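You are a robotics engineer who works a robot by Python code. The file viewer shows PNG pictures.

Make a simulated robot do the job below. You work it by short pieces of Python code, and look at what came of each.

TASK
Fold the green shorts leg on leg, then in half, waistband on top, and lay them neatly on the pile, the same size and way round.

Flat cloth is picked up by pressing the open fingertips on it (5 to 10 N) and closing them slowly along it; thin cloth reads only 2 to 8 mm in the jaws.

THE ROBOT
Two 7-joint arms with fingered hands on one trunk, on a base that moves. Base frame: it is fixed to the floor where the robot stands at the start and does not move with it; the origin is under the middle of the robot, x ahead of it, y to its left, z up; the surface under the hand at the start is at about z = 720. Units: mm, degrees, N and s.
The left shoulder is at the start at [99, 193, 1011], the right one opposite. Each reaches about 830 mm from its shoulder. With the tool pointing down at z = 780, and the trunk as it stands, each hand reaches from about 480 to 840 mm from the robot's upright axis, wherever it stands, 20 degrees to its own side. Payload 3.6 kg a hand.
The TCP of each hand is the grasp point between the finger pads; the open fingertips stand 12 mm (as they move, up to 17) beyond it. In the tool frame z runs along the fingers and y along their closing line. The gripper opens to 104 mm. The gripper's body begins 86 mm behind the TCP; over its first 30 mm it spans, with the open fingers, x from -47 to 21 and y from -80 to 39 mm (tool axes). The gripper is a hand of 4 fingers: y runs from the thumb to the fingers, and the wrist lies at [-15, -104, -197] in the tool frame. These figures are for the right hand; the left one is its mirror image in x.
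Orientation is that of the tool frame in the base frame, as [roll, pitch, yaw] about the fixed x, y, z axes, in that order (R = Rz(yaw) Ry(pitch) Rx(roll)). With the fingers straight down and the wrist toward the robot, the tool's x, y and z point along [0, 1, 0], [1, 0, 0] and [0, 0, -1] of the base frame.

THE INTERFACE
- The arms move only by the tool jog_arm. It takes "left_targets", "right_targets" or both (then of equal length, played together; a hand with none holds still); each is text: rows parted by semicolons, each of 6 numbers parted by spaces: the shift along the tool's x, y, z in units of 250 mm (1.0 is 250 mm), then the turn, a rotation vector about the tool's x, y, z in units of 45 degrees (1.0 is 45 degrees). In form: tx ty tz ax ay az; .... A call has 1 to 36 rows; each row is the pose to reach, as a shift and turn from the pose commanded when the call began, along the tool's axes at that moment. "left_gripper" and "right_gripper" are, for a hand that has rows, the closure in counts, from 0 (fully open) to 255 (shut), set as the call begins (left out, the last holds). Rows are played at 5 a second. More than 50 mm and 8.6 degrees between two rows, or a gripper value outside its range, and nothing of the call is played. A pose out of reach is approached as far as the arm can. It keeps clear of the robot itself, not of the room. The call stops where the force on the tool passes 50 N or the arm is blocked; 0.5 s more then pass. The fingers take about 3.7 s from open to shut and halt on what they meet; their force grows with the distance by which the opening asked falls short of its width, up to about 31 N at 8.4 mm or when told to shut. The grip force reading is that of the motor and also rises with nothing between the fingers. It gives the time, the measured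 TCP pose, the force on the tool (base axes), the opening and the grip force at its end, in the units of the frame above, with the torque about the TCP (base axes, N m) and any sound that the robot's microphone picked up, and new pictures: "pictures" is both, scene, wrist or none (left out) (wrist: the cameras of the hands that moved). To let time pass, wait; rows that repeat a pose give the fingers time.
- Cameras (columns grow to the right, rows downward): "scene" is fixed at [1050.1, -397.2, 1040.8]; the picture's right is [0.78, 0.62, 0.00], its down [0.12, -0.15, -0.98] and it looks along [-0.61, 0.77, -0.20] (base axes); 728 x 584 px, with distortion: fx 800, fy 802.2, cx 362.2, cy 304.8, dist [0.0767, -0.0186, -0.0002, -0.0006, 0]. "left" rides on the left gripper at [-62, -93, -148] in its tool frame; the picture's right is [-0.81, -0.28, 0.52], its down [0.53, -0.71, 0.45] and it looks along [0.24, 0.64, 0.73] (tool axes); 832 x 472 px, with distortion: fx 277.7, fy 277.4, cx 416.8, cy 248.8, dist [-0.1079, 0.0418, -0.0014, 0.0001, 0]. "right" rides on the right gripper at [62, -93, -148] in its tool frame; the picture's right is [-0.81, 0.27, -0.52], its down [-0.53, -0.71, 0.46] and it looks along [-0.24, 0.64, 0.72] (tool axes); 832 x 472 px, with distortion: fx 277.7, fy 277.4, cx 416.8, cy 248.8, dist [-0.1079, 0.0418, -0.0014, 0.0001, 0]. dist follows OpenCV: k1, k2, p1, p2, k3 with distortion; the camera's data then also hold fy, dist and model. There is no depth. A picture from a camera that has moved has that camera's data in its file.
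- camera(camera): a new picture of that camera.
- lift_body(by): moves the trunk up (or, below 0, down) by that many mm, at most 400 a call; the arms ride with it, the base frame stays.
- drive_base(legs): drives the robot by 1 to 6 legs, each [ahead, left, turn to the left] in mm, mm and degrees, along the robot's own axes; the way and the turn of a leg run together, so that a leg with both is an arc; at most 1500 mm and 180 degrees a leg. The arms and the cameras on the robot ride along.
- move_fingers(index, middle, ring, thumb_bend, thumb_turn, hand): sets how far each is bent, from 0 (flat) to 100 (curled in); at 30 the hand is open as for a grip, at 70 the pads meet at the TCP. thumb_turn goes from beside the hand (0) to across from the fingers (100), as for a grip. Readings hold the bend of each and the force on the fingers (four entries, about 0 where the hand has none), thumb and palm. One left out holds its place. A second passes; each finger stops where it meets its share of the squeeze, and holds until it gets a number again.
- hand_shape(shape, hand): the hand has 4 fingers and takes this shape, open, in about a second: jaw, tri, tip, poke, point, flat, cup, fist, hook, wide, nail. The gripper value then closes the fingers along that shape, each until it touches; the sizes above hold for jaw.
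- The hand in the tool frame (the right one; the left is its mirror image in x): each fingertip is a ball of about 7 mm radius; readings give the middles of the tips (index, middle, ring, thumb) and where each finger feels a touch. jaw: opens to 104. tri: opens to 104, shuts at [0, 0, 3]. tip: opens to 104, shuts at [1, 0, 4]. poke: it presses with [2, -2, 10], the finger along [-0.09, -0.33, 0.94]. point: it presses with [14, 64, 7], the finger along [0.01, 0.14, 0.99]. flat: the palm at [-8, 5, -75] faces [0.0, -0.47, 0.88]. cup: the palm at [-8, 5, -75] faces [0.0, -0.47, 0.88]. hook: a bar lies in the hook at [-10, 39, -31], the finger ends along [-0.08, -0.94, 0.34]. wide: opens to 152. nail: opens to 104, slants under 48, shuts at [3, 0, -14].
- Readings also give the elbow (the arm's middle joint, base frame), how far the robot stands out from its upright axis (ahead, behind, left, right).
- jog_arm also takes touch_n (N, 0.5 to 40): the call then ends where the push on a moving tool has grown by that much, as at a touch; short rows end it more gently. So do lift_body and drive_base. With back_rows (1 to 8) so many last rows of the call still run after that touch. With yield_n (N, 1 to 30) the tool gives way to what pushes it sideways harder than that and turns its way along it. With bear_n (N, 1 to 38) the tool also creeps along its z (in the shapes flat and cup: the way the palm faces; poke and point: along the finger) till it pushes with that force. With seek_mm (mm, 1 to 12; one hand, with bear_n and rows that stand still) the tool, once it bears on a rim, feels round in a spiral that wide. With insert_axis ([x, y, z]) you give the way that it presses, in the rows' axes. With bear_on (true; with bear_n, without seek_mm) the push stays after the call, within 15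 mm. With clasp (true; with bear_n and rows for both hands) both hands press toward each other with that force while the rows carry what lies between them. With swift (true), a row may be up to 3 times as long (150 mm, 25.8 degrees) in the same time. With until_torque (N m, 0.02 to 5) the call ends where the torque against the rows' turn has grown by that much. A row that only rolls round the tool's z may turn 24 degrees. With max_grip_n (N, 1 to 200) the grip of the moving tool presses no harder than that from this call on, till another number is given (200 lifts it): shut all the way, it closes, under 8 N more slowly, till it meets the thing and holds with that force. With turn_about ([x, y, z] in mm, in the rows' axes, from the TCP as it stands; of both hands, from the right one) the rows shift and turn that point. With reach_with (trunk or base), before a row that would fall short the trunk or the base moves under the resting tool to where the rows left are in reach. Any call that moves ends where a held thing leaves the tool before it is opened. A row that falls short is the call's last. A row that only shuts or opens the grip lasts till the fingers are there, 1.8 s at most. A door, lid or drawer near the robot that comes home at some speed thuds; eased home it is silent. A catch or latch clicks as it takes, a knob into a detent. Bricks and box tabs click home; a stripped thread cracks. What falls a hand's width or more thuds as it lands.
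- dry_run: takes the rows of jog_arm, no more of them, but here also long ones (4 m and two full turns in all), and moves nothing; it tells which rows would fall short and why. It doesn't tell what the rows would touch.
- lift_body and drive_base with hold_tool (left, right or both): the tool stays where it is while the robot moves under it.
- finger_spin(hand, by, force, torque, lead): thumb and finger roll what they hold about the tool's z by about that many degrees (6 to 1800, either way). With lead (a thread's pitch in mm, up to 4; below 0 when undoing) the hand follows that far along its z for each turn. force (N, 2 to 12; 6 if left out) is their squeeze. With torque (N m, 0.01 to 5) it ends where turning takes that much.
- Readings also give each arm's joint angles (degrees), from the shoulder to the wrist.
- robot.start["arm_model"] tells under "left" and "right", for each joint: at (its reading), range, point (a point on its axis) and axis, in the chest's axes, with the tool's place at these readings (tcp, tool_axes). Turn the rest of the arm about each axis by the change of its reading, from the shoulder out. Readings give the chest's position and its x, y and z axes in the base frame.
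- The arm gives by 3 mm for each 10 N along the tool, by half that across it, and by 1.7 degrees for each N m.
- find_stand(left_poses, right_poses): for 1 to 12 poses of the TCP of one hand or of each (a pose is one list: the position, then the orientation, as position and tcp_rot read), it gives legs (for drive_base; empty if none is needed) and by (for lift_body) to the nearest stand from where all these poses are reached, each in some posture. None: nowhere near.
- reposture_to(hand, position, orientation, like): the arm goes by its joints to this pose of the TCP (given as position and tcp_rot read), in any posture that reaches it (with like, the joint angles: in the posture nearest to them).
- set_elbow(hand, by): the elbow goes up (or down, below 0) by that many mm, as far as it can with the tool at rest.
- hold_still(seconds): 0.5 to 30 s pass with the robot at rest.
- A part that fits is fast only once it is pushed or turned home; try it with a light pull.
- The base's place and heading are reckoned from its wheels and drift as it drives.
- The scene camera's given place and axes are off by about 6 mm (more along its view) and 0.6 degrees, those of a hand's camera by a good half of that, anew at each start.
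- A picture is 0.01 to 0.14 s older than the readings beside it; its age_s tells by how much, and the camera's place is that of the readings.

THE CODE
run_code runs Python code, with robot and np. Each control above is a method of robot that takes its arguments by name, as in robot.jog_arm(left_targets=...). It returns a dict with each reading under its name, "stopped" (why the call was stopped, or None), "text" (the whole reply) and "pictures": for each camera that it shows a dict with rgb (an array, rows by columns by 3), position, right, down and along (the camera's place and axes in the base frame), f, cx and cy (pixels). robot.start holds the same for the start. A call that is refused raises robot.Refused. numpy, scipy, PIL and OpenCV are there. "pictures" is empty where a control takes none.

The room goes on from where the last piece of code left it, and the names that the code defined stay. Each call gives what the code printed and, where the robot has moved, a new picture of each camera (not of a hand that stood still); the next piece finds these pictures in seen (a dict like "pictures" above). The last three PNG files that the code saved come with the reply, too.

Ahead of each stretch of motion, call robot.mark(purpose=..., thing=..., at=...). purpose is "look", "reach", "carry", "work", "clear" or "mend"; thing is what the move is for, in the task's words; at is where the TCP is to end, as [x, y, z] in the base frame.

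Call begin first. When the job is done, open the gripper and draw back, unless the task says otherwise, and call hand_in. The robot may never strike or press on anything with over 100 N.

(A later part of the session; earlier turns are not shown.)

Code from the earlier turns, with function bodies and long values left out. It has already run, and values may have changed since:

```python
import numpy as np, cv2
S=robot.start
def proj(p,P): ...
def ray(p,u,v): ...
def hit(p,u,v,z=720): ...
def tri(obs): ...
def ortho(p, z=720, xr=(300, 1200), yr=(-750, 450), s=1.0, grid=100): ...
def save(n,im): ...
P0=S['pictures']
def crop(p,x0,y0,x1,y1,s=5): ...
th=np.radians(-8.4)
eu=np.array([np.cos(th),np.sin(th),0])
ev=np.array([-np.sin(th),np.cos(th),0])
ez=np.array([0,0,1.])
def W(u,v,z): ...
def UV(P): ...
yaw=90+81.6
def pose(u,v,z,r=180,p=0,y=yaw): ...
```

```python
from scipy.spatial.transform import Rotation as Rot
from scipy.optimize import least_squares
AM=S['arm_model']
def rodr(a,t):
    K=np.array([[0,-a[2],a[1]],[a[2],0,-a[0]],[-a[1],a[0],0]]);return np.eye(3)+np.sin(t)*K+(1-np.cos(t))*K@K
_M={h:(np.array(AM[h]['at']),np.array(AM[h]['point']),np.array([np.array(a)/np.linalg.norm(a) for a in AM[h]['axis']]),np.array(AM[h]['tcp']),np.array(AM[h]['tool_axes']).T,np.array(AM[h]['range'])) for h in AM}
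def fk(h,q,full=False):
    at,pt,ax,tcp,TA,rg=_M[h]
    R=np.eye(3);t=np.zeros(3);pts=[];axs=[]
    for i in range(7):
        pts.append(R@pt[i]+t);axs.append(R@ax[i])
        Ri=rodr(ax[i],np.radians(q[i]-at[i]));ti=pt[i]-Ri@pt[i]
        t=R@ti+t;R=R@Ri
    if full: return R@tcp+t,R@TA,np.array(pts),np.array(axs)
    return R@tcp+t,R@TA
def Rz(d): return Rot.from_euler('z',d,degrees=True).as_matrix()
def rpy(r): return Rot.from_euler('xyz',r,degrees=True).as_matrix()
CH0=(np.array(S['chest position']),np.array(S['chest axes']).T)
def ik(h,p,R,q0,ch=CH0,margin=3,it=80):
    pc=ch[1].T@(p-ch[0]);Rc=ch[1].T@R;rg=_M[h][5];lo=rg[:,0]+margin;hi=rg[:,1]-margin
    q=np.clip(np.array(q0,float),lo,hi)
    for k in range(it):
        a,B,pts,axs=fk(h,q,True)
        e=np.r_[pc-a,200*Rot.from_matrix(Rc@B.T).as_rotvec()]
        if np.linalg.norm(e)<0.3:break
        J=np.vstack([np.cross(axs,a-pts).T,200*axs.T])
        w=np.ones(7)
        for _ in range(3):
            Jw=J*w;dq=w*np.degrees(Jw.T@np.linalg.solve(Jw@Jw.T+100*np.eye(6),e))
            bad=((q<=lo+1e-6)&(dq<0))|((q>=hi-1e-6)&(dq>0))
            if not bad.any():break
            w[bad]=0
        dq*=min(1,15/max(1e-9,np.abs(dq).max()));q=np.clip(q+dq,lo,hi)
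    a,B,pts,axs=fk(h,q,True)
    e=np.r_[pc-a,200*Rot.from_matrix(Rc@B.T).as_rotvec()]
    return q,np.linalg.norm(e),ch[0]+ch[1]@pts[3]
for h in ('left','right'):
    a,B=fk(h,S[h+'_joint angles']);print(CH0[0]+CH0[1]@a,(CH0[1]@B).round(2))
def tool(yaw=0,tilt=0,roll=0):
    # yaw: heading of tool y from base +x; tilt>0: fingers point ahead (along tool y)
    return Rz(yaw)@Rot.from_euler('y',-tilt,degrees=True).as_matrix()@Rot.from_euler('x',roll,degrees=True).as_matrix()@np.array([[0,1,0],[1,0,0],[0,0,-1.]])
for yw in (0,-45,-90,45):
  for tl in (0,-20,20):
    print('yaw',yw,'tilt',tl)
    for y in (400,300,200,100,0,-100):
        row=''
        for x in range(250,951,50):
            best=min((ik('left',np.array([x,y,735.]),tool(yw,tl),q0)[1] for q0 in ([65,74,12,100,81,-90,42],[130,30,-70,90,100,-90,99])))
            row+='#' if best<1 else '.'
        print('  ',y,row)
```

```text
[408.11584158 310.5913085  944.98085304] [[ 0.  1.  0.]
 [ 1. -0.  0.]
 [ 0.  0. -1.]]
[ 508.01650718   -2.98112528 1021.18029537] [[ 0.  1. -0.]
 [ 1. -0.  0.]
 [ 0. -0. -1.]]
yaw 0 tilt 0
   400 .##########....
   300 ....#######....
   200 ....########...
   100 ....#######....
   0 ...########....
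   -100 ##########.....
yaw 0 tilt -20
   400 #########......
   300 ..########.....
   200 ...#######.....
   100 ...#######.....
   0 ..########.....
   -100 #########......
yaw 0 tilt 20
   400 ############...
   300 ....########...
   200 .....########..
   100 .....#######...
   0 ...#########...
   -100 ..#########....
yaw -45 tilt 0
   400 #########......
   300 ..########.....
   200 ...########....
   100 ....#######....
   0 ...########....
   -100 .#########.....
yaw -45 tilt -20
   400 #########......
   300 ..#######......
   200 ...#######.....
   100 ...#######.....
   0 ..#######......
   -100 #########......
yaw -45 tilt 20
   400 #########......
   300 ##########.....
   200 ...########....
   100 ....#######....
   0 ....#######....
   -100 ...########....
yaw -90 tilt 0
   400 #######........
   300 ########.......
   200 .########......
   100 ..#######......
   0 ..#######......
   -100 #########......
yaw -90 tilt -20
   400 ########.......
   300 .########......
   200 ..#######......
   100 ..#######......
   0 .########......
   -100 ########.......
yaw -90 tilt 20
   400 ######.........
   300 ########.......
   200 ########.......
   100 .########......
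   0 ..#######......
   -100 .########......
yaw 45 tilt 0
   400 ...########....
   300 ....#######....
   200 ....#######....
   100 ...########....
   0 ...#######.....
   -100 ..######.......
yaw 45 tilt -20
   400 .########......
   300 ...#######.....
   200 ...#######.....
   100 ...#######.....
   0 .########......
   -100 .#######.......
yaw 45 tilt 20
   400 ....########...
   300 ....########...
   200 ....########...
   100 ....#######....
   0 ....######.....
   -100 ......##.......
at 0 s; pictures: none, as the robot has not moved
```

```python
goal=W(740,-390,0)[:2]; a=np.radians(81.6)
Rm=np.array([[np.cos(a),-np.sin(a)],[np.sin(a),np.cos(a)]]);C=np.linalg.solve(np.eye(2)-Rm,goal)
leg=[float(a*C[1]),float(-a*C[0]),81.6];print(goal,C,leg)
robot.mark(purpose='reach',thing='green shorts',at=[float(x) for x in W(743,118,1021)])
r=robot.drive_base(legs=[leg]);print(r['text'])
LAST=r
```

```text
[ 675.08914525 -493.91765099] [623.64912566 144.09032566] [205.2118092130304, -888.1940185935738, 81.6]
t: 8.1
left_position: [423.3, -38.0, 944.9]
left_tcp_rot: [179.9, 0.0, 171.5]
left_contact_force: [0.0, -0.2, -0.2]
left_torque: [0.03, 0.01, 0.01]
left_finger_gap: 103.7
left_gripper_force: 0.0
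left_shape: jaw
left_bend: [30.0, 30.0, 30.0, 30.0, 97.0]
left_finger forces: [0.0, 0.0, 0.0, 0.0, 0.0, 0.1]
left_fingertips: [[-5.8, 58.4, 2.6], [12.2, 58.9, 3.9], [26.9, 59.7, 1.0], [-0.1, -59.6, 2.1]]
left_joint angles: [65.7, 74.2, 12.5, 136.6, 81.5, -103.6, 42.6]
left_elbow: [205.0, -255.0, 955.0]
right_position: [747.8, 14.6, 1021.4]
right_tcp_rot: [180.0, -0.1, 171.5]
right_contact_force: [-0.2, -0.1, -0.1]
right_torque: [0.03, -0.02, -0.02]
right_finger_gap: 103.7
right_gripper_force: 0.0
right_shape: jaw
right_bend: [30.0, 30.0, 30.0, 30.0, 97.0]
right_finger forces: [0.1, 0.1, 0.0, 0.0, 0.0, 0.0]
right_fingertips: [[6.2, 58.0, 3.5], [-10.8, 59.2, 3.4], [-28.1, 59.1, -0.4], [0.4, -59.0, 1.9]]
right_joint angles: [152.4, 24.2, -79.2, 106.0, -98.9, 98.5, -99.8]
right_elbow: [1015.0, -170.0, 1141.0]
trunk travel left (down, up): [-238.0, 298.0]
robot x, y, heading: [671.5, -491.5, 81.5]
stands out: [580.0, 290.0, 570.0, 360.0]
chest position: [682.3, -405.6, 1023.1]
chest axes: [[0.1176, 0.7861, -0.6068], [-0.989, 0.1478, -0.0003], [0.0895, 0.6001, 0.7949]]
cut short: leg 1
at 8 s; pictures: scene, right, left
```

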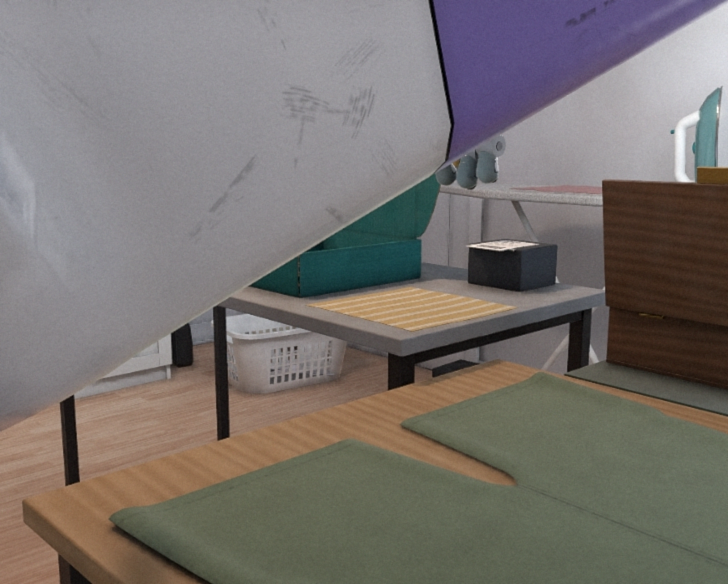

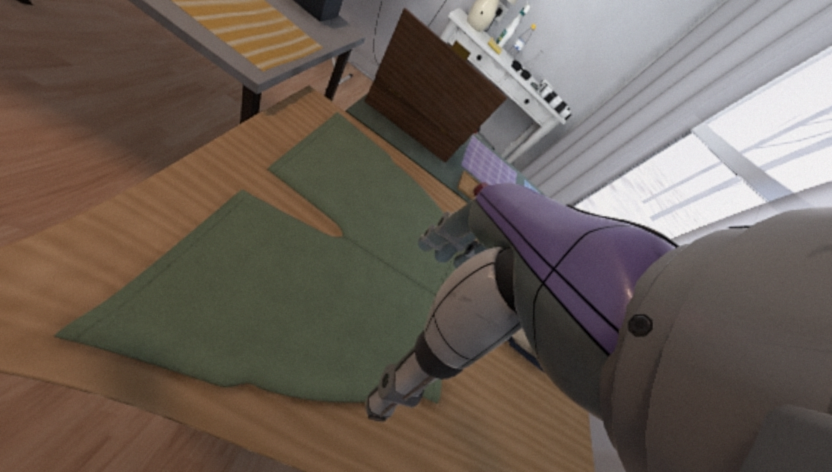

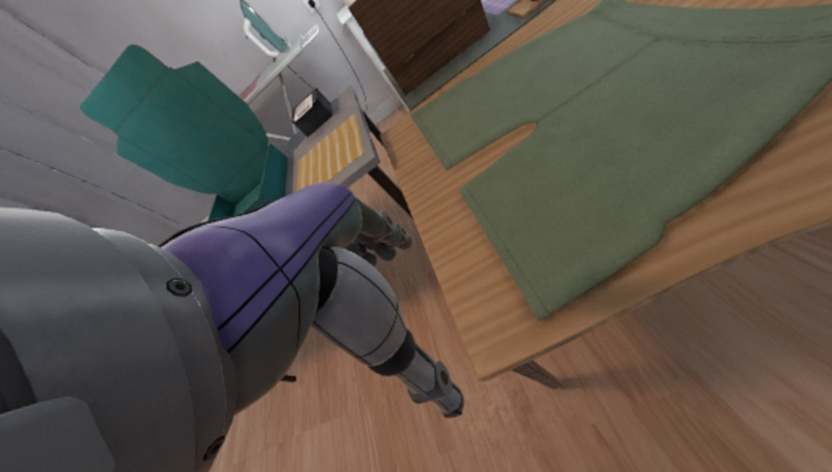

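```python
print(r['stopped'],{k:v for k,v in r.items() if 'cut' in k})
P1=dict(seen)
def orthoT(p,z=724,ur=(330,1450),vr=(-50,750),s=1.0,grid=50):
    us=np.arange(ur[0],ur[1],1/s); vs=np.arange(vr[1],vr[0],-1/s)
    V,U=np.meshgrid(vs,us,indexing='ij')
    Pw=U[...,None]*eu+V[...,None]*ev+z*ez
    uv=np.nan_to_num(proj(p,Pw),nan=-10).astype(np.float32)
    im=cv2.remap(p['rgb'],uv[...,0],uv[...,1],cv2.INTER_CUBIC)
    if grid:
        ov=im.copy()
        for v in range(int(np.ceil(vr[0]/grid))*grid,vr[1],grid):
            r_=int(round((vr[1]-v)*s));cv2.line(ov,(0,r_),(im.shape[1],r_),(255,255,255),1)
            for I in (im,ov):cv2.putText(I,str(v),(2,r_-2),0,0.4,(255,255,0),1)
        for u in range(int(np.ceil(ur[0]/grid))*grid,ur[1],grid):
            c=int(round((u-ur[0])*s));cv2.line(ov,(c,0),(c,im.shape[0]),(255,255,255),1)
            for I in (im,ov):cv2.putText(I,str(u),(c+2,12),0,0.4,(255,255,0),1)
        im=cv2.addWeighted(im,0.8,ov,0.2,0)
    return im
save('a.png',orthoT(P1['left'],s=1.3));save('b.png',orthoT(P1['right'],s=1.3));save('c.png',orthoT(P0['right'],s=1.3))
```

```text
None {'cut short': 'leg 1'}
at 8 s; pictures: a.png, b.png, c.png
```

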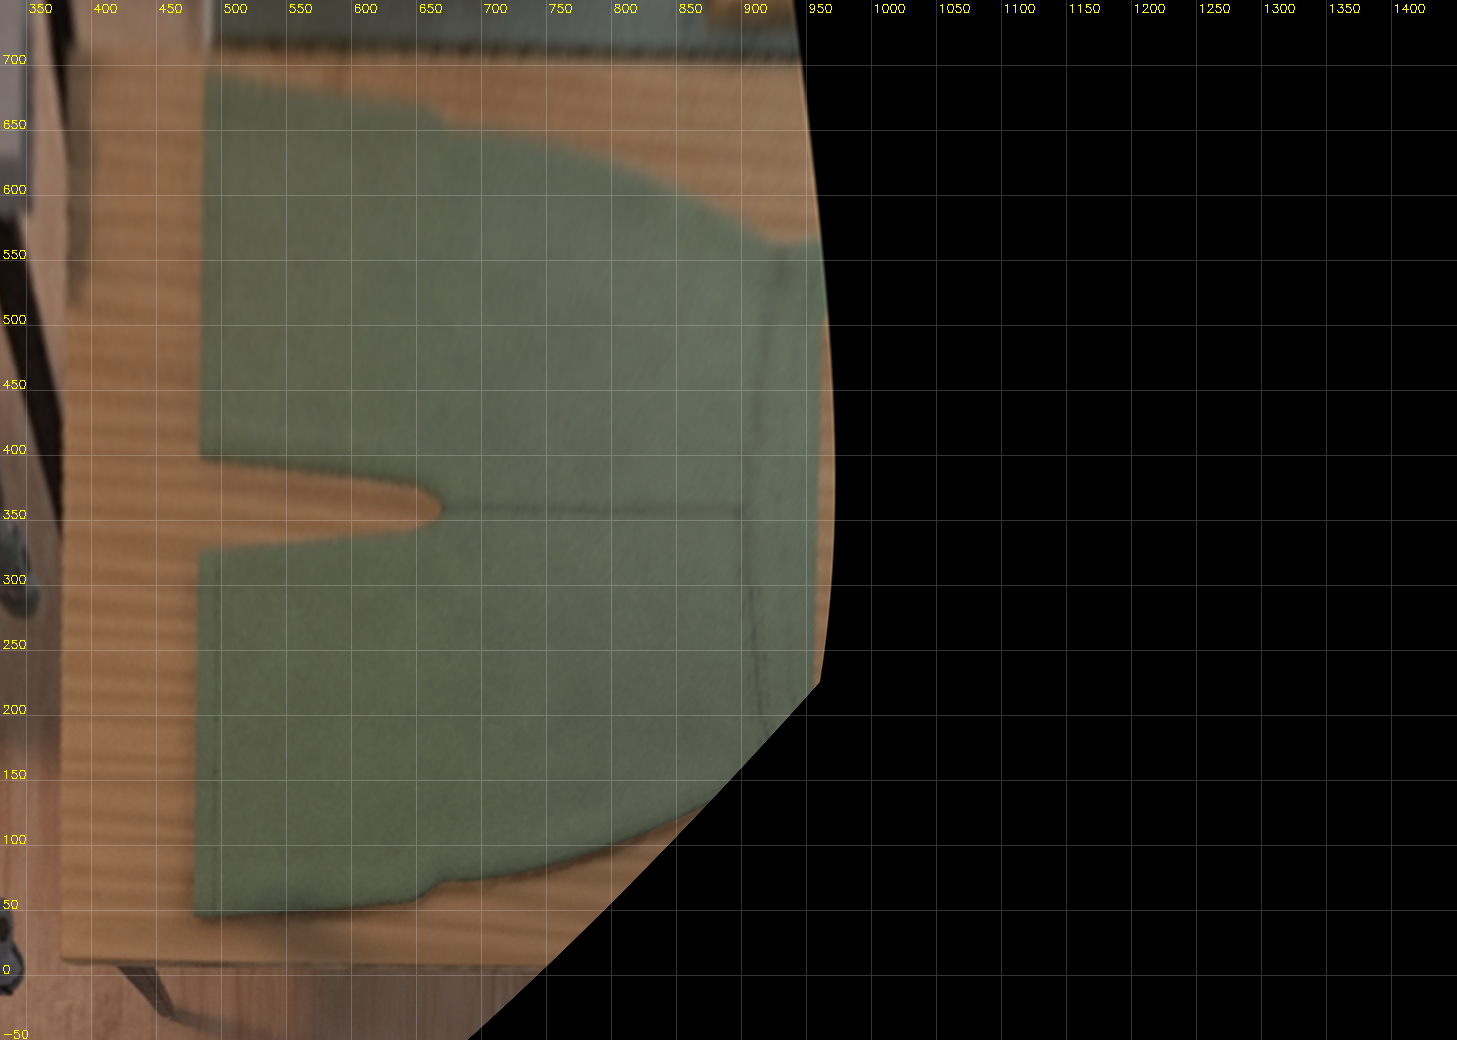

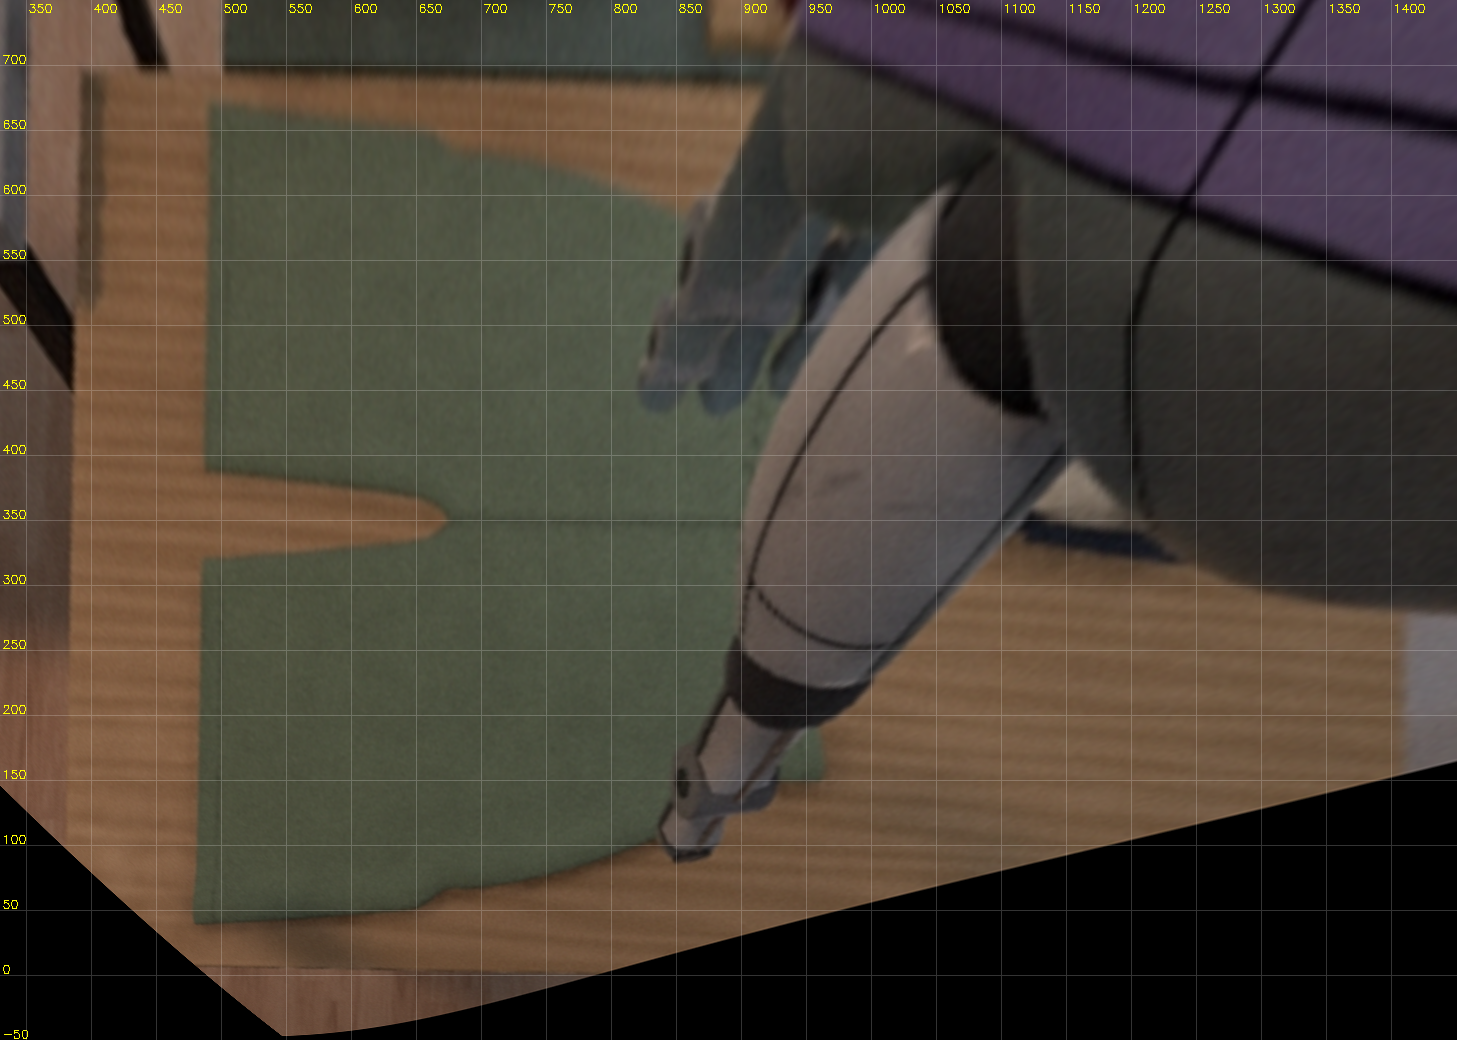

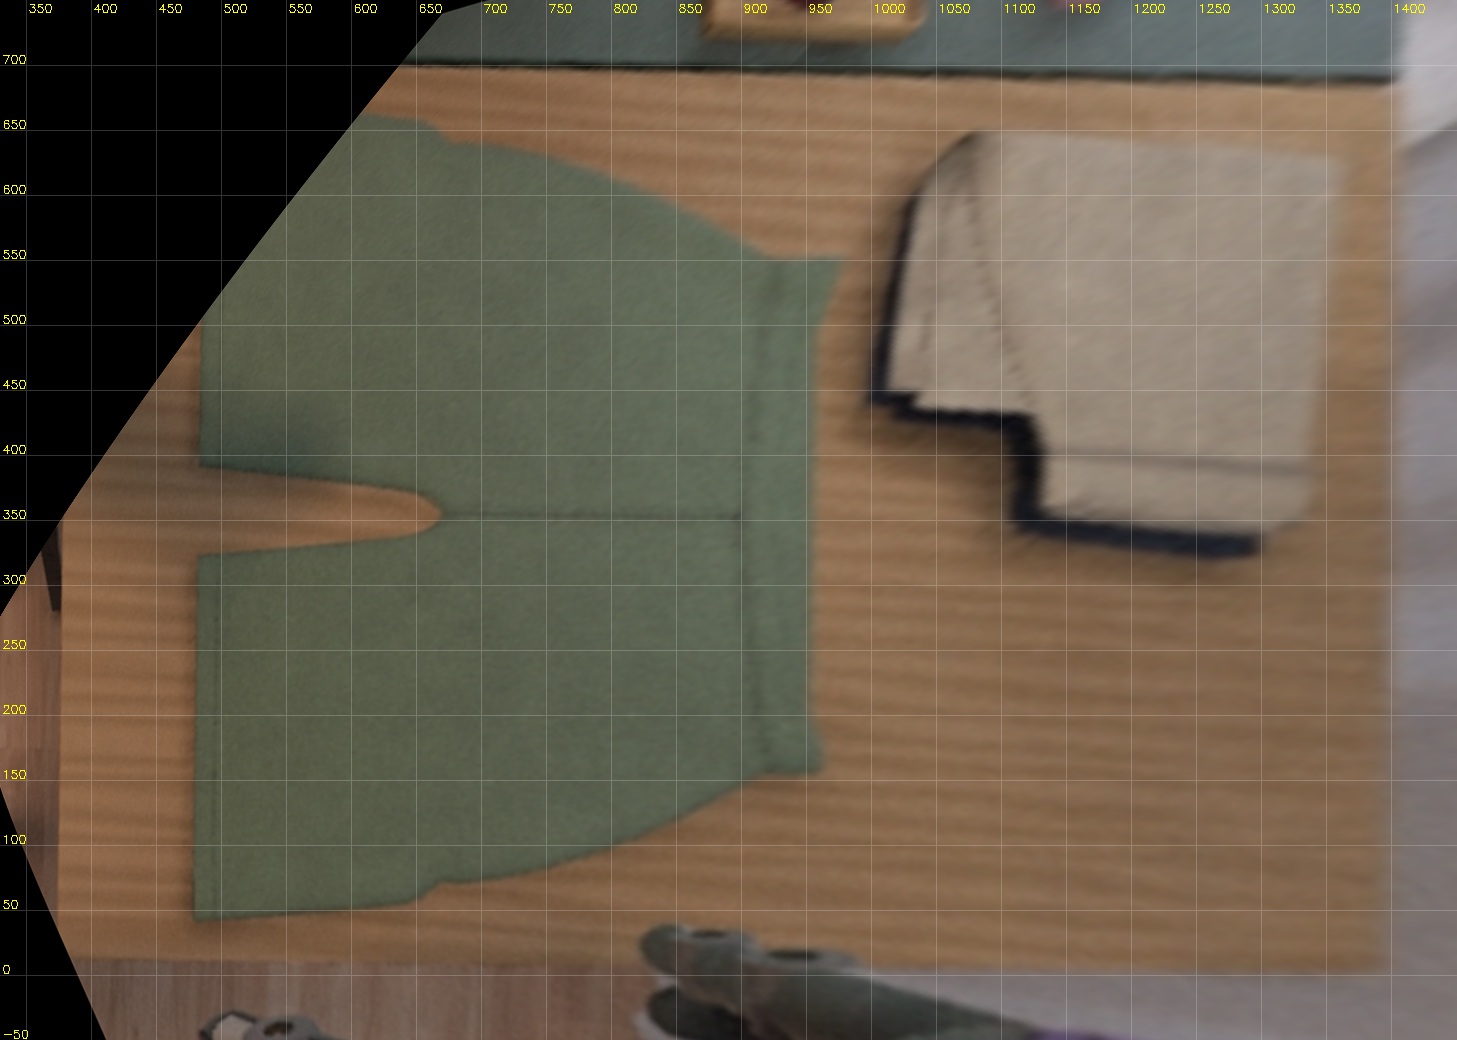

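```python
from scipy.spatial.transform import Slerp
HD=81.6
def T(yaw=0,tilt=0,roll=0): return tool(HD+yaw,tilt,roll)   # yaw from +v, positive to the left
def cur(h,r=None):
    r=r or LAST; return np.array(r[h+'_position'],float),rpy(r[h+'_tcp_rot'])
def rows_txt(p0,R0,poses):
    out=[]
    for p,R in poses:
        t=R0.T@(np.asarray(p)-p0)/250; a=np.degrees(Rot.from_matrix(R0.T@R).as_rotvec())/45
        out.append(' '.join(f'{x:.5f}' for x in np.r_[t,a]))
    return '; '.join(out)
def ease(n,a=0.3):
    t=np.arange(1,n+1)/n; vm=1/(1-a)
    return np.where(t<a,vm*t*t/(2*a),np.where(t>1-a,1-vm*(1-t)**2/(2*a),vm*(t-a/2)))
def bez(pts,s):
    pts=[np.asarray(p,float) for p in pts]
    while len(pts)>1: pts=[(1-s)*a+s*b for a,b in zip(pts[:-1],pts[1:])]
    return pts[0]
def path(h,pts,R1,n,a=0.3):
    p0,R0=cur(h); sl=Slerp([0,1],Rot.from_matrix([R0,R1]))
    ss=np.linspace(0,1,200);c=np.array([bez([p0]+list(pts),s) for s in ss]);L=np.r_[0,np.cumsum(np.linalg.norm(np.diff(c,axis=0),axis=1))]+ss*1e-6
    return [(bez([p0]+list(pts),np.interp(e*L[-1],L,ss)),sl(min(1,e)).as_matrix()) for e in ease(n,a)]
def brief(r):
    print('t',r['t'],'stopped',r['stopped'],{k:v for k,v in r.items() if k not in S and k!='pictures'})
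    for h in ('left','right'):
        p,R=cur(h,r)
        print(h,'uvz',UV(p).round(1),'rot',r[h+'_tcp_rot'],'F',r[h+'_contact_force'],'gap',r[h+'_finger_gap'],'grip',r[h+'_gripper_force'],'ff',r[h+'_finger forces'])
        print('   q',r[h+'_joint angles'],'elbow',UV(r[h+'_elbow']).round(),'tips',r[h+'_fingertips'])
    b=r['robot x, y, heading'];print('base uv',UV([b[0],b[1],0])[:2].round(1),b[2],'chest',UV(r['chest position']).round(1),'out',r['stands out'])
def args(L,R):
    kw={}
    if L is not None: kw['left_targets']=rows_txt(*cur('left'),L)
    if R is not None: kw['right_targets']=rows_txt(*cur('right'),R)
    return kw
def jog(L=None,R=None,**kw):
    global LAST
    r=robot.jog_arm(**args(L,R),**kw);LAST=r;brief(r);return r
def dry(L=None,R=None):
    r=robot.dry_run(**args(L,R));print(r['text']);return r
def chest_at(u,v,hd,ch=CH0):
    return (W(u,v,0)+Rz(hd)@ch[0],Rz(hd)@ch[1])
def chk(h,poses,ch,q0=None):
    q=np.array(q0 if q0 is not None else LAST[h+'_joint angles'])
    for p,R in poses:
        q,e,el=ik(h,np.array(p),R,q,ch); print(h,UV(p).round(),'err %.1f'%e,q.round(),UV(el).round())
    return q
def arc(u,vc,w,phi,p=1.35,z0=735):
    c,s=np.cos(np.radians(phi)),np.sin(np.radians(phi));r_=w/(abs(c)**p+abs(s)**p)**(1/p)
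    return W(u,vc-r_*c,z0+r_*s)
chA=chest_at(736,-388,81.5)
for h,u,w in (('left',515,240),('right',920,133)):
    q=chk(h,[(W(u,355-w-25,790),T())]+[(arc(u,355,w,f),T()) for f in (0,30,60,90)],chA)
    for (bu,bv,hd) in ((760,-170,81.5),):
        chk(h,[(arc(u,355,w,f),T()) for f in (60,90,120,150,180)],chest_at(bu,bv,hd),q)
```

```text
left [515.  90. 790.] err 0.1 [ 68.  57. -27. 136.  44. -94.  51.] [ 289. -174.  870.]
left [515. 115. 735.] err 0.2 [ 64.  54. -31. 129.  36. -85.  48.] [ 299. -180.  848.]
left [515. 175. 839.] err 0.0 [ 86.  46. -31. 117.  46. -98.  41.] [ 329. -102.  880.]
left [515. 251. 915.] err 0.0 [ 104.   36.  -34.   95.   46. -100.   31.] [372. -39. 931.]
left [515. 355. 975.] err 0.1 [125.  21. -39.  52.  42. -90.  14.] [ 448.    9. 1021.]
left [515. 251. 915.] err 4.6 [  88.   66.  -17.  141.   74. -107.   55.] [286.  51. 946.]
left [515. 355. 975.] err 0.0 [ 108.   51.  -30.  116.   64. -112.   43.] [335. 134. 966.]
left [515. 459. 915.] err 0.0 [105.  43. -38.  97.  52. -97.  32.] [368. 160. 943.]
left [515. 535. 839.] err 0.0 [104.  35. -42.  77.  45. -82.  24.] [404. 182. 923.]
left [515. 595. 735.] err 0.1 [103.  24. -45.  49.  42. -62.  14.] [459. 205. 909.]
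right [920. 197. 790.] err 0.1 [ 127.   54.  -93.  112. -125.   69. -114.] [1164.  -83. 1006.]
right [920. 222. 735.] err 0.1 [ 121.   50.  -96.  104. -131.   62. -114.] [1150.  -69.  983.]
right [920. 255. 793.] err 0.1 [ 127.   47.  -94.   97. -122.   64. -122.] [1137.  -56. 1008.]
right [920. 297. 835.] err 0.1 [ 131.   41.  -92.   85. -115.   65. -131.] [1112.  -36. 1026.]
right [920. 355. 868.] err 0.0 [ 133.   31.  -90.   63. -108.   64. -144.] [1063.   -8. 1039.]
right [920. 297. 835.] err 0.2 [ 135.   61.  -93.  139. -122.   82.  -99.] [1211.  105. 1032.]
right [920. 355. 868.] err 0.1 [ 138.   56.  -91.  126. -116.   80. -108.] [1195.  124. 1047.]
right [920. 413. 835.] err 0.1 [ 133.   51.  -93.  113. -120.   73. -113.] [1176.  147. 1032.]
right [920. 455. 793.] err 0.1 [ 129.   46.  -95.  102. -123.   66. -115.] [1157.  166. 1013.]
right [920. 488. 735.] err 0.1 [ 123.   41.  -97.   91. -127.   59. -117.] [1135.  182.  986.]
at 8 s; pictures: none, as the robot has not moved
```

```python
L=path('left',[W(500,80,900),W(515,90,772)],T(),11)
R=path('right',[W(900,190,950),W(920,197,772)],T(),11)
robot.mark(purpose='reach',thing='green shorts, near leg',at=[float(x) for x in W(515,90,740)])
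r=jog(L,R,left_gripper=118,right_gripper=118)
```

```text
t 10.8 stopped None {"left joints allow a turn about the tool's z of": [230.0, -100.0], "right joints allow a turn about the tool's z of": [310.0, -40.0]}
left uvz [515.7  89.6 772. ] rot [-180.0, 0.0, 171.5] F [-0.1, -0.2, -0.2] gap 55.1 grip 0.0 ff [0.1, 0.0, 0.0, 0.0, 0.0, 0.0]
   q [67.8, 60.4, -32.0, 136.5, 42.3, -88.6, 54.2] elbow [ 279. -179.  881.] tips [[-5.8, 35.4, 4.3], [11.6, 35.1, 4.5], [27.5, 36.1, 0.2], [-0.1, -36.0, 2.8]]
right uvz [920.8 197.  772. ] rot [180.0, -0.1, 171.4] F [0.0, 0.1, -0.1] gap 55.1 grip 0.0 ff [0.0, 0.0, 0.1, 0.0, 0.0, 0.0]
   q [123.0, 54.5, -92.9, 112.7, -128.5, 67.5, -113.1] elbow [1165.  -83.  996.] tips [[6.6, 34.7, 4.0], [-11.2, 35.1, 4.1], [-27.1, 36.1, 0.2], [-0.2, -36.0, 2.8]]
base uv [ 736.2 -388.2] 81.5 chest [ 734.6 -302.1 1025.2] out [650.0, 290.0, 530.0, 500.0]
at 11 s; pictures: scene, right, left
```

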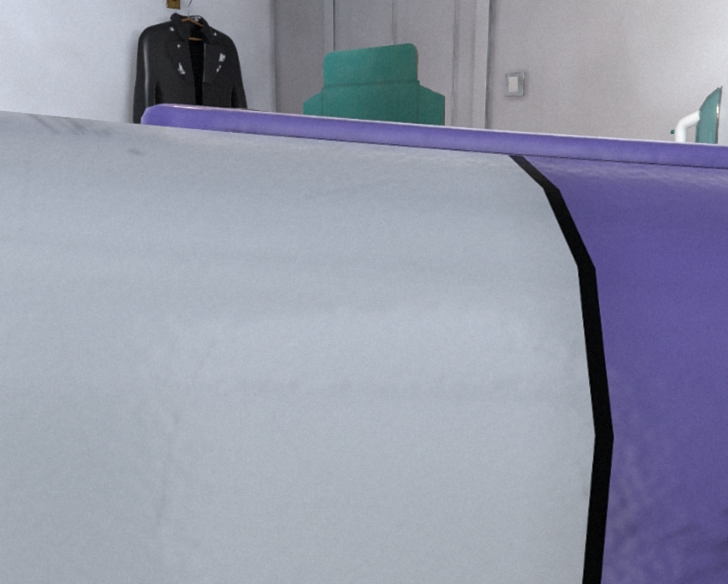

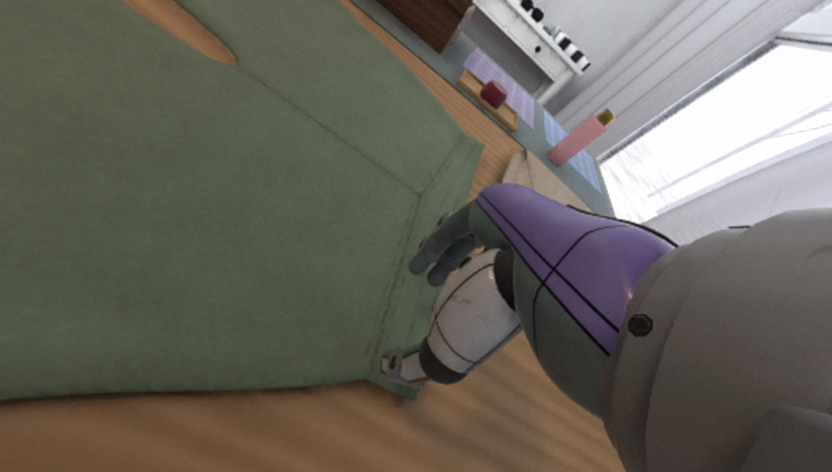

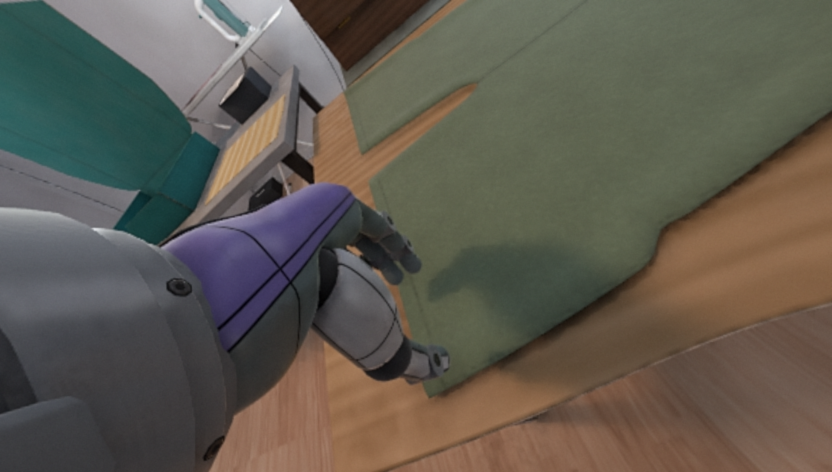

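```python
P2=dict(seen)
save('a.png',orthoT(P2['left'],ur=(330,1050),s=1.5));save('b.png',orthoT(P2['right'],ur=(450,1250),s=1.5))
save('c.png',orthoT(P0['left'],s=1.3))
```

```text
at 11 s; pictures: a.png, b.png, c.png
```

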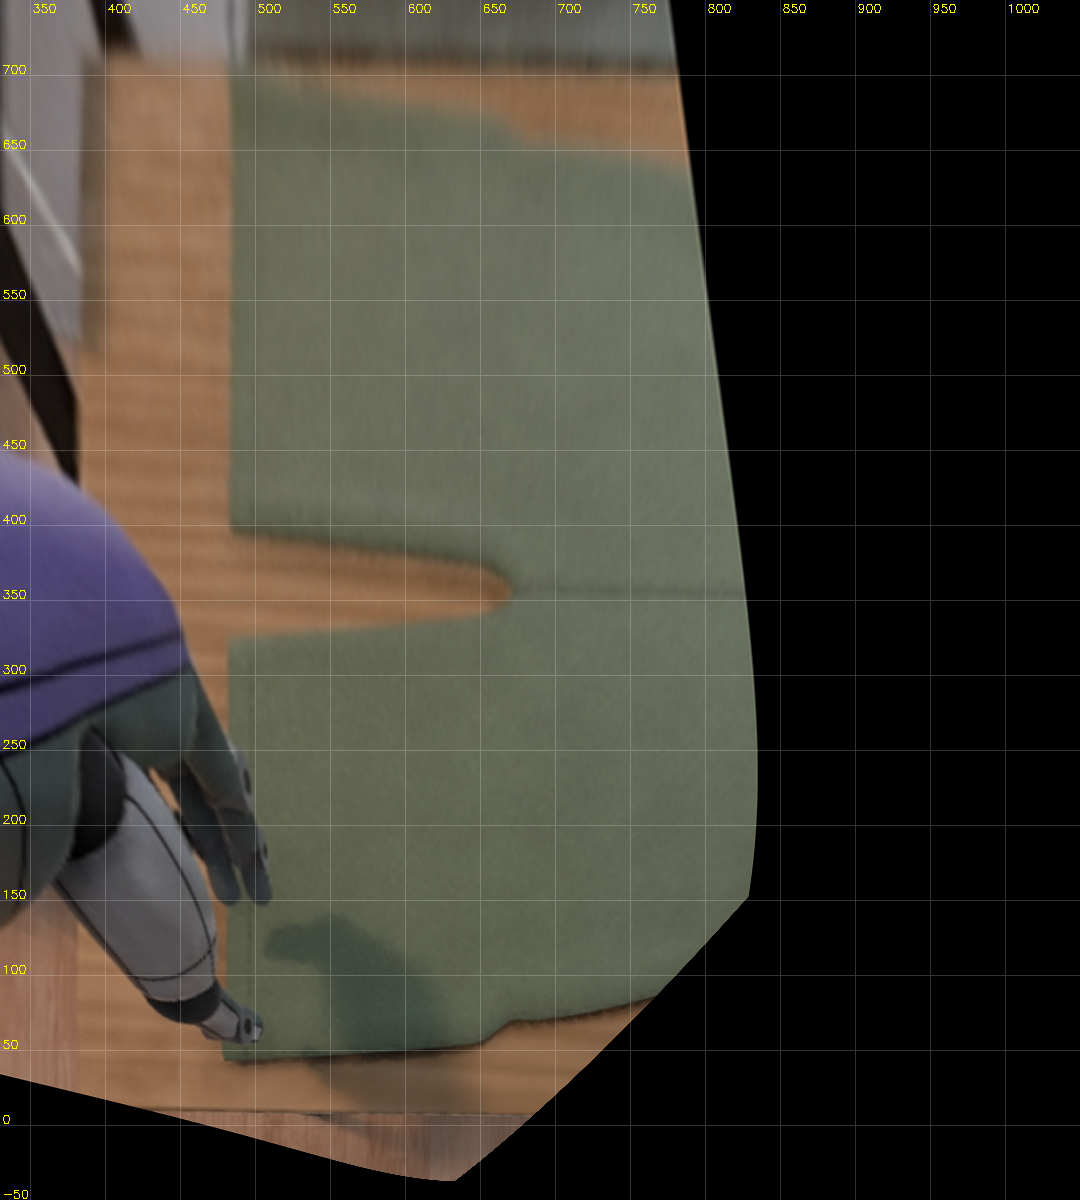

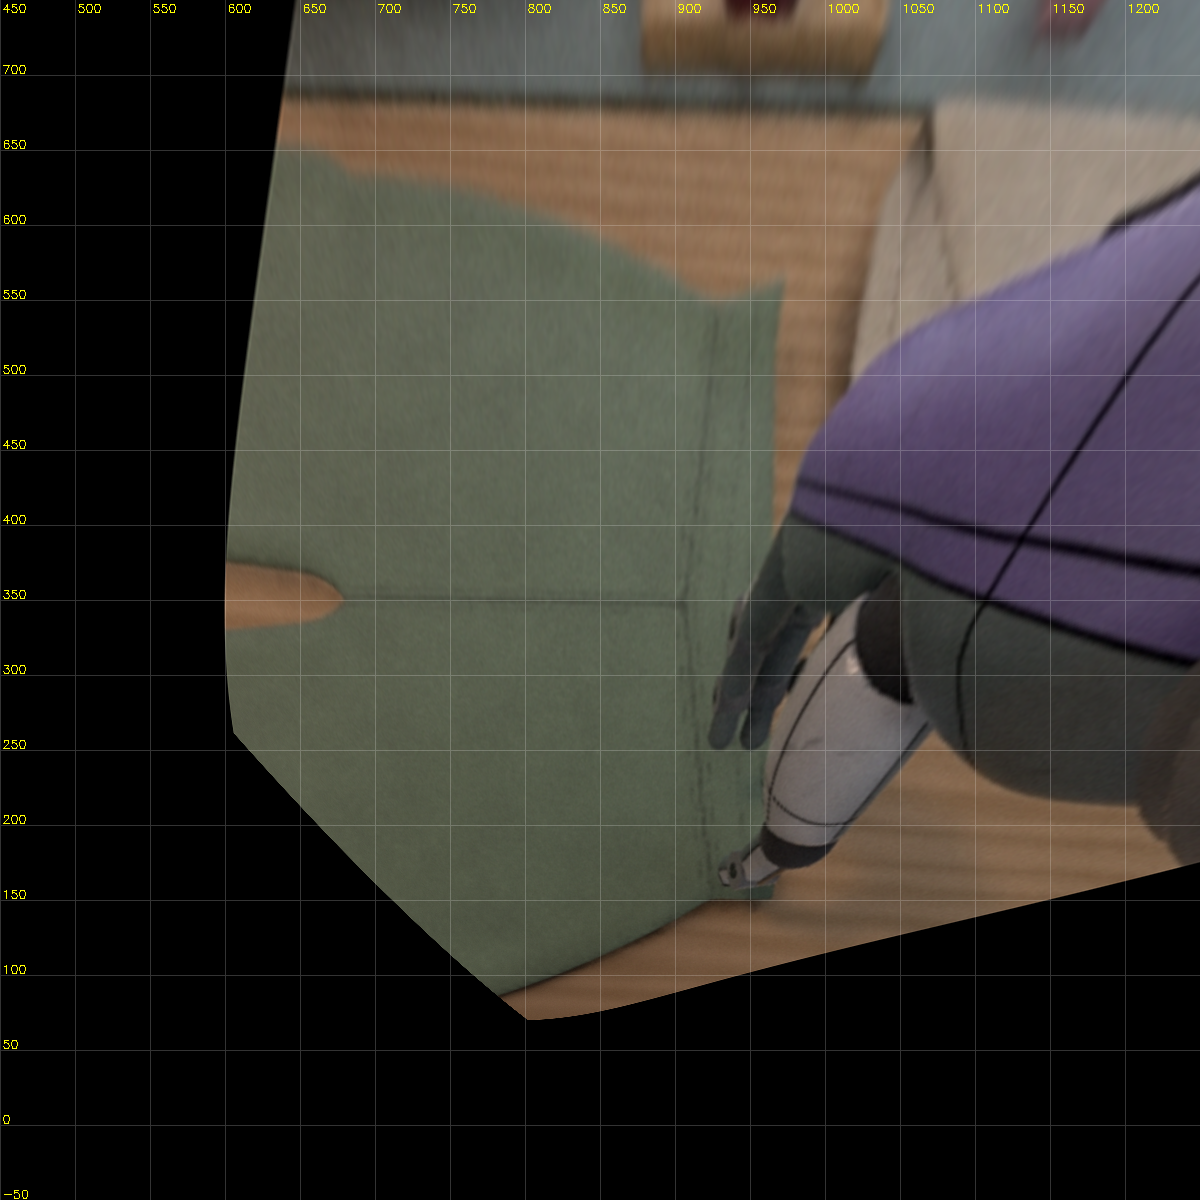

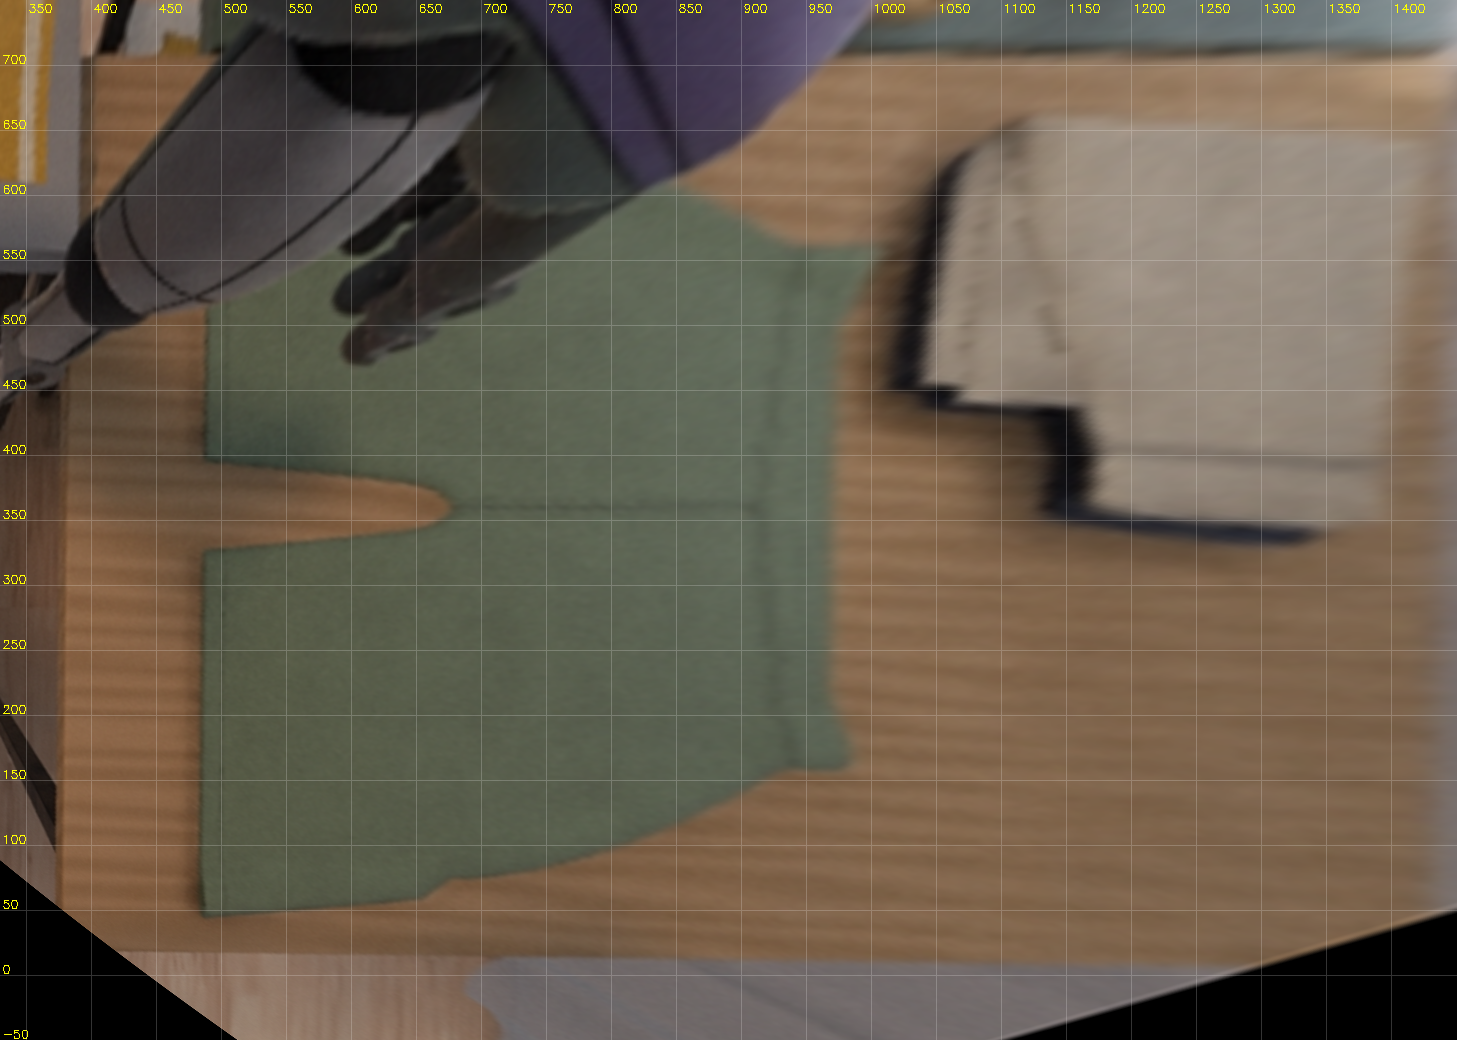

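```python
def o2p(p,x,y,s,u0,v0=750,z=724): return proj(p,W(u0+x/s,v0-y/s,z))
OBS=[]
def add(p,cam,st,s,u0,d):
    for k,(x,y) in d.items(): OBS.append((p,cam,st,k,o2p(p,x,y,s,u0)))
add(P0['left'],'left',0,1.3,330,dict(A=(203,917),B=(203,550),C=(205,460),E=(451,508),F=(760,507),G=(853,769),H=(886,245),N=(447,879),Wn=(785,770),Wf=(790,245)))
add(P0['right'],'right',0,1.3,330,dict(A=(193,920),B=(197,555),C=(199,466),E=(442,514),F=(742,516),G=(824,773),H=(850,256),N=(440,883),Wn=(765,773),Wf=(775,257)))
add(P1['left'],'left',1,1.3,330,dict(A=(194,917),B=(198,548),C=(200,459),D=(205,68),E=(441,509),F=(743,510),N=(440,882),Wf=(778,243),T1=(62,958)))
add(P1['right'],'right',1,1.3,330,dict(A=(193,923),B=(202,559),C=(205,471),D=(209,102),E=(448,519),G=(825,779),N=(443,890)))
add(P2['left'],'left',1,1.5,330,dict(A=(224,1061),B=(228,639),C=(231,532),D=(232,62),E=(511,594),N=(508,1022)))
add(P2['right'],'right',1,1.5,450,dict(E=(343,599),F=(683,604),G=(773,899),Wn=(711,900),H=(785,279),Wf=(719,305)))
for k,px in dict(A=(110,519),B=(348,439),C=(401,424),D=(540,373),E=(515,483),T1=(22,500)).items(): OBS.append((P0['scene'],'scene',0,k,np.array(px,float)))
names=sorted({o[3] for o in OBS})
def corr(p,e,drift=None):
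    q=dict(p);B=np.array([p['right'],p['down'],p['along']]).T
    B2=B@Rot.from_rotvec(np.radians(e[3:])).as_matrix();pos=p['position']+B@e[:3]
    if drift is not None:
        c=W(700,300,0);Rd=Rz(drift[2]);B2=Rd@B2;pos=c+Rd@(pos-c)+np.r_[drift[:2],0]
    q['position']=pos;q['right'],q['down'],q['along']=B2.T;return q
X0=np.array([hit(o[0],*o[4],724) for n in names for o in [next(o for o in OBS if o[3]==n)]])
def res(x):
    E=dict(left=x[:6],right=x[6:12],scene=x[12:18]);dr=x[18:21];zc=x[21];X=x[22:].reshape(-1,3);out=[]
    for p,cam,st,k,px in OBS: out+=list((proj(corr(p,E[cam],dr if st==0 else None),X[names.index(k)])-px)/(0.7 if cam!='scene' else 1.5))
    out+=list(x[:3]/2.5)+list(x[3:6]/0.3)+list(x[6:9]/2.5)+list(x[9:12]/0.3)+list(x[12:15]/5)+list(x[15:18]/0.5)+list(dr/[10,10,0.7])
    out+=[(X[names.index(k),2]-zc)/1.5 for k in ('B','C','E','F','N','Wn','Wf')]
    return np.array(out)
sol=least_squares(res,np.r_[np.zeros(21),724,X0.ravel()]);x=sol.x
print(x[:22].round(2),np.sqrt(np.mean(sol.fun**2)))
CE=dict(left=x[:6],right=x[6:12],scene=x[12:18]);DR0=x[18:21]
for n,X in zip(names,x[22:].reshape(-1,3)):print(n,UV(X).round(1))
def C_(pics,k): return corr(pics[k],CE[k])
for h in ('left','right'):
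    p,R=cur(h);print(h,[proj(C_(P2,h),p+R@np.array(t)).round(1) for t in LAST[h+'_fingertips']])
```

```text
[-5.0000e-02 -1.7000e-01 -1.1700e+00 -4.1000e-01  5.7000e-01  1.7000e-01
 -2.8000e-01 -7.5000e-01  7.9000e-01  8.0000e-02  6.0000e-02 -2.8000e-01
 -9.4000e-01  2.3000e+00  2.4000e-01 -1.6000e-01  4.1000e-01  3.5000e-01
  7.3000e-01 -2.6000e+00 -2.1000e-01  7.2033e+02] 0.5916594661457992
A [480.5  40.2 724.1]
B [483.8 321.8 720.7]
C [486.1 392.  719.7]
D [491.8 667.2 727.4]
E [674.3 355.1 719.2]
F [905.3 352.4 720.6]
G [965.1 152.3 724.9]
H [965.  536.5 737.2]
N [671.9  67.1 720.1]
T1 [377.7   9.1 718.2]
Wf [928.6 551.6 721.5]
Wn [925.2 152.1 720.5]
left [array([410.8, 257.1]), array([392.6, 269.5]), array([372.8, 276.9]), array([434.3, 349.6])]
right [array([419.3, 260.8]), array([438.4, 272.8]), array([457.9, 280.5]), array([397. , 354.7])]
at 11 s; pictures: none, as the robot has not moved
```

```python
L=path('left',[W(516,88,726)],T(0,1),8,a=0.15)
R=path('right',[W(924,197,726)],T(0,1),8,a=0.15)
r=jog(L,R,touch_n=3,pictures='none')
```

```text
t 13.3 stopped stopped in row 8 (right hand): the force on the tool changed by as much as was asked; the commanded pose now lies on the row's line, as far along as the tool got {"left joints allow a turn about the tool's z of": [230.0, -40.0], "right joints allow a turn about the tool's z of": [310.0, -40.0], 'stopped in row 8 (right hand)': "the force on the tool changed by as much as was asked; the commanded pose now lies on the row's line, as far along as the tool got"}
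left uvz [515.7  89.1 733.6] rot [179.2, 0.0, 171.5] F [-0.1, -0.2, 1.0] gap 55.8 grip 0.1 ff [0.0, 0.1, 0.0, 0.0, 0.1, 0.0]
   q [61.5, 60.5, -34.0, 135.1, 35.2, -82.4, 54.9] elbow [ 278. -194.  870.] tips [[-5.8, 35.4, 4.3], [11.6, 35.1, 4.5], [27.5, 36.1, 0.2], [-0.1, -36.0, 2.8]]
right uvz [923.4 196.6 733.5] rot [179.2, -0.1, 171.5] F [-0.1, -0.5, 1.5] gap 55.5 grip 0.1 ff [0.0, 0.1, 0.1, 0.0, 0.0, 0.1]
   q [118.1, 54.4, -94.2, 111.7, -134.8, 63.9, -110.7] elbow [1164.  -85.  978.] tips [[6.6, 34.7, 4.0], [-11.2, 35.1, 4.1], [-27.1, 36.1, 0.2], [-0.2, -36.0, 2.8]]
base uv [ 736.2 -388.2] 81.5 chest [ 734.6 -302.2 1025.2] out [650.0, 290.0, 530.0, 500.0]
at 13 s; pictures: scene, right, left
```

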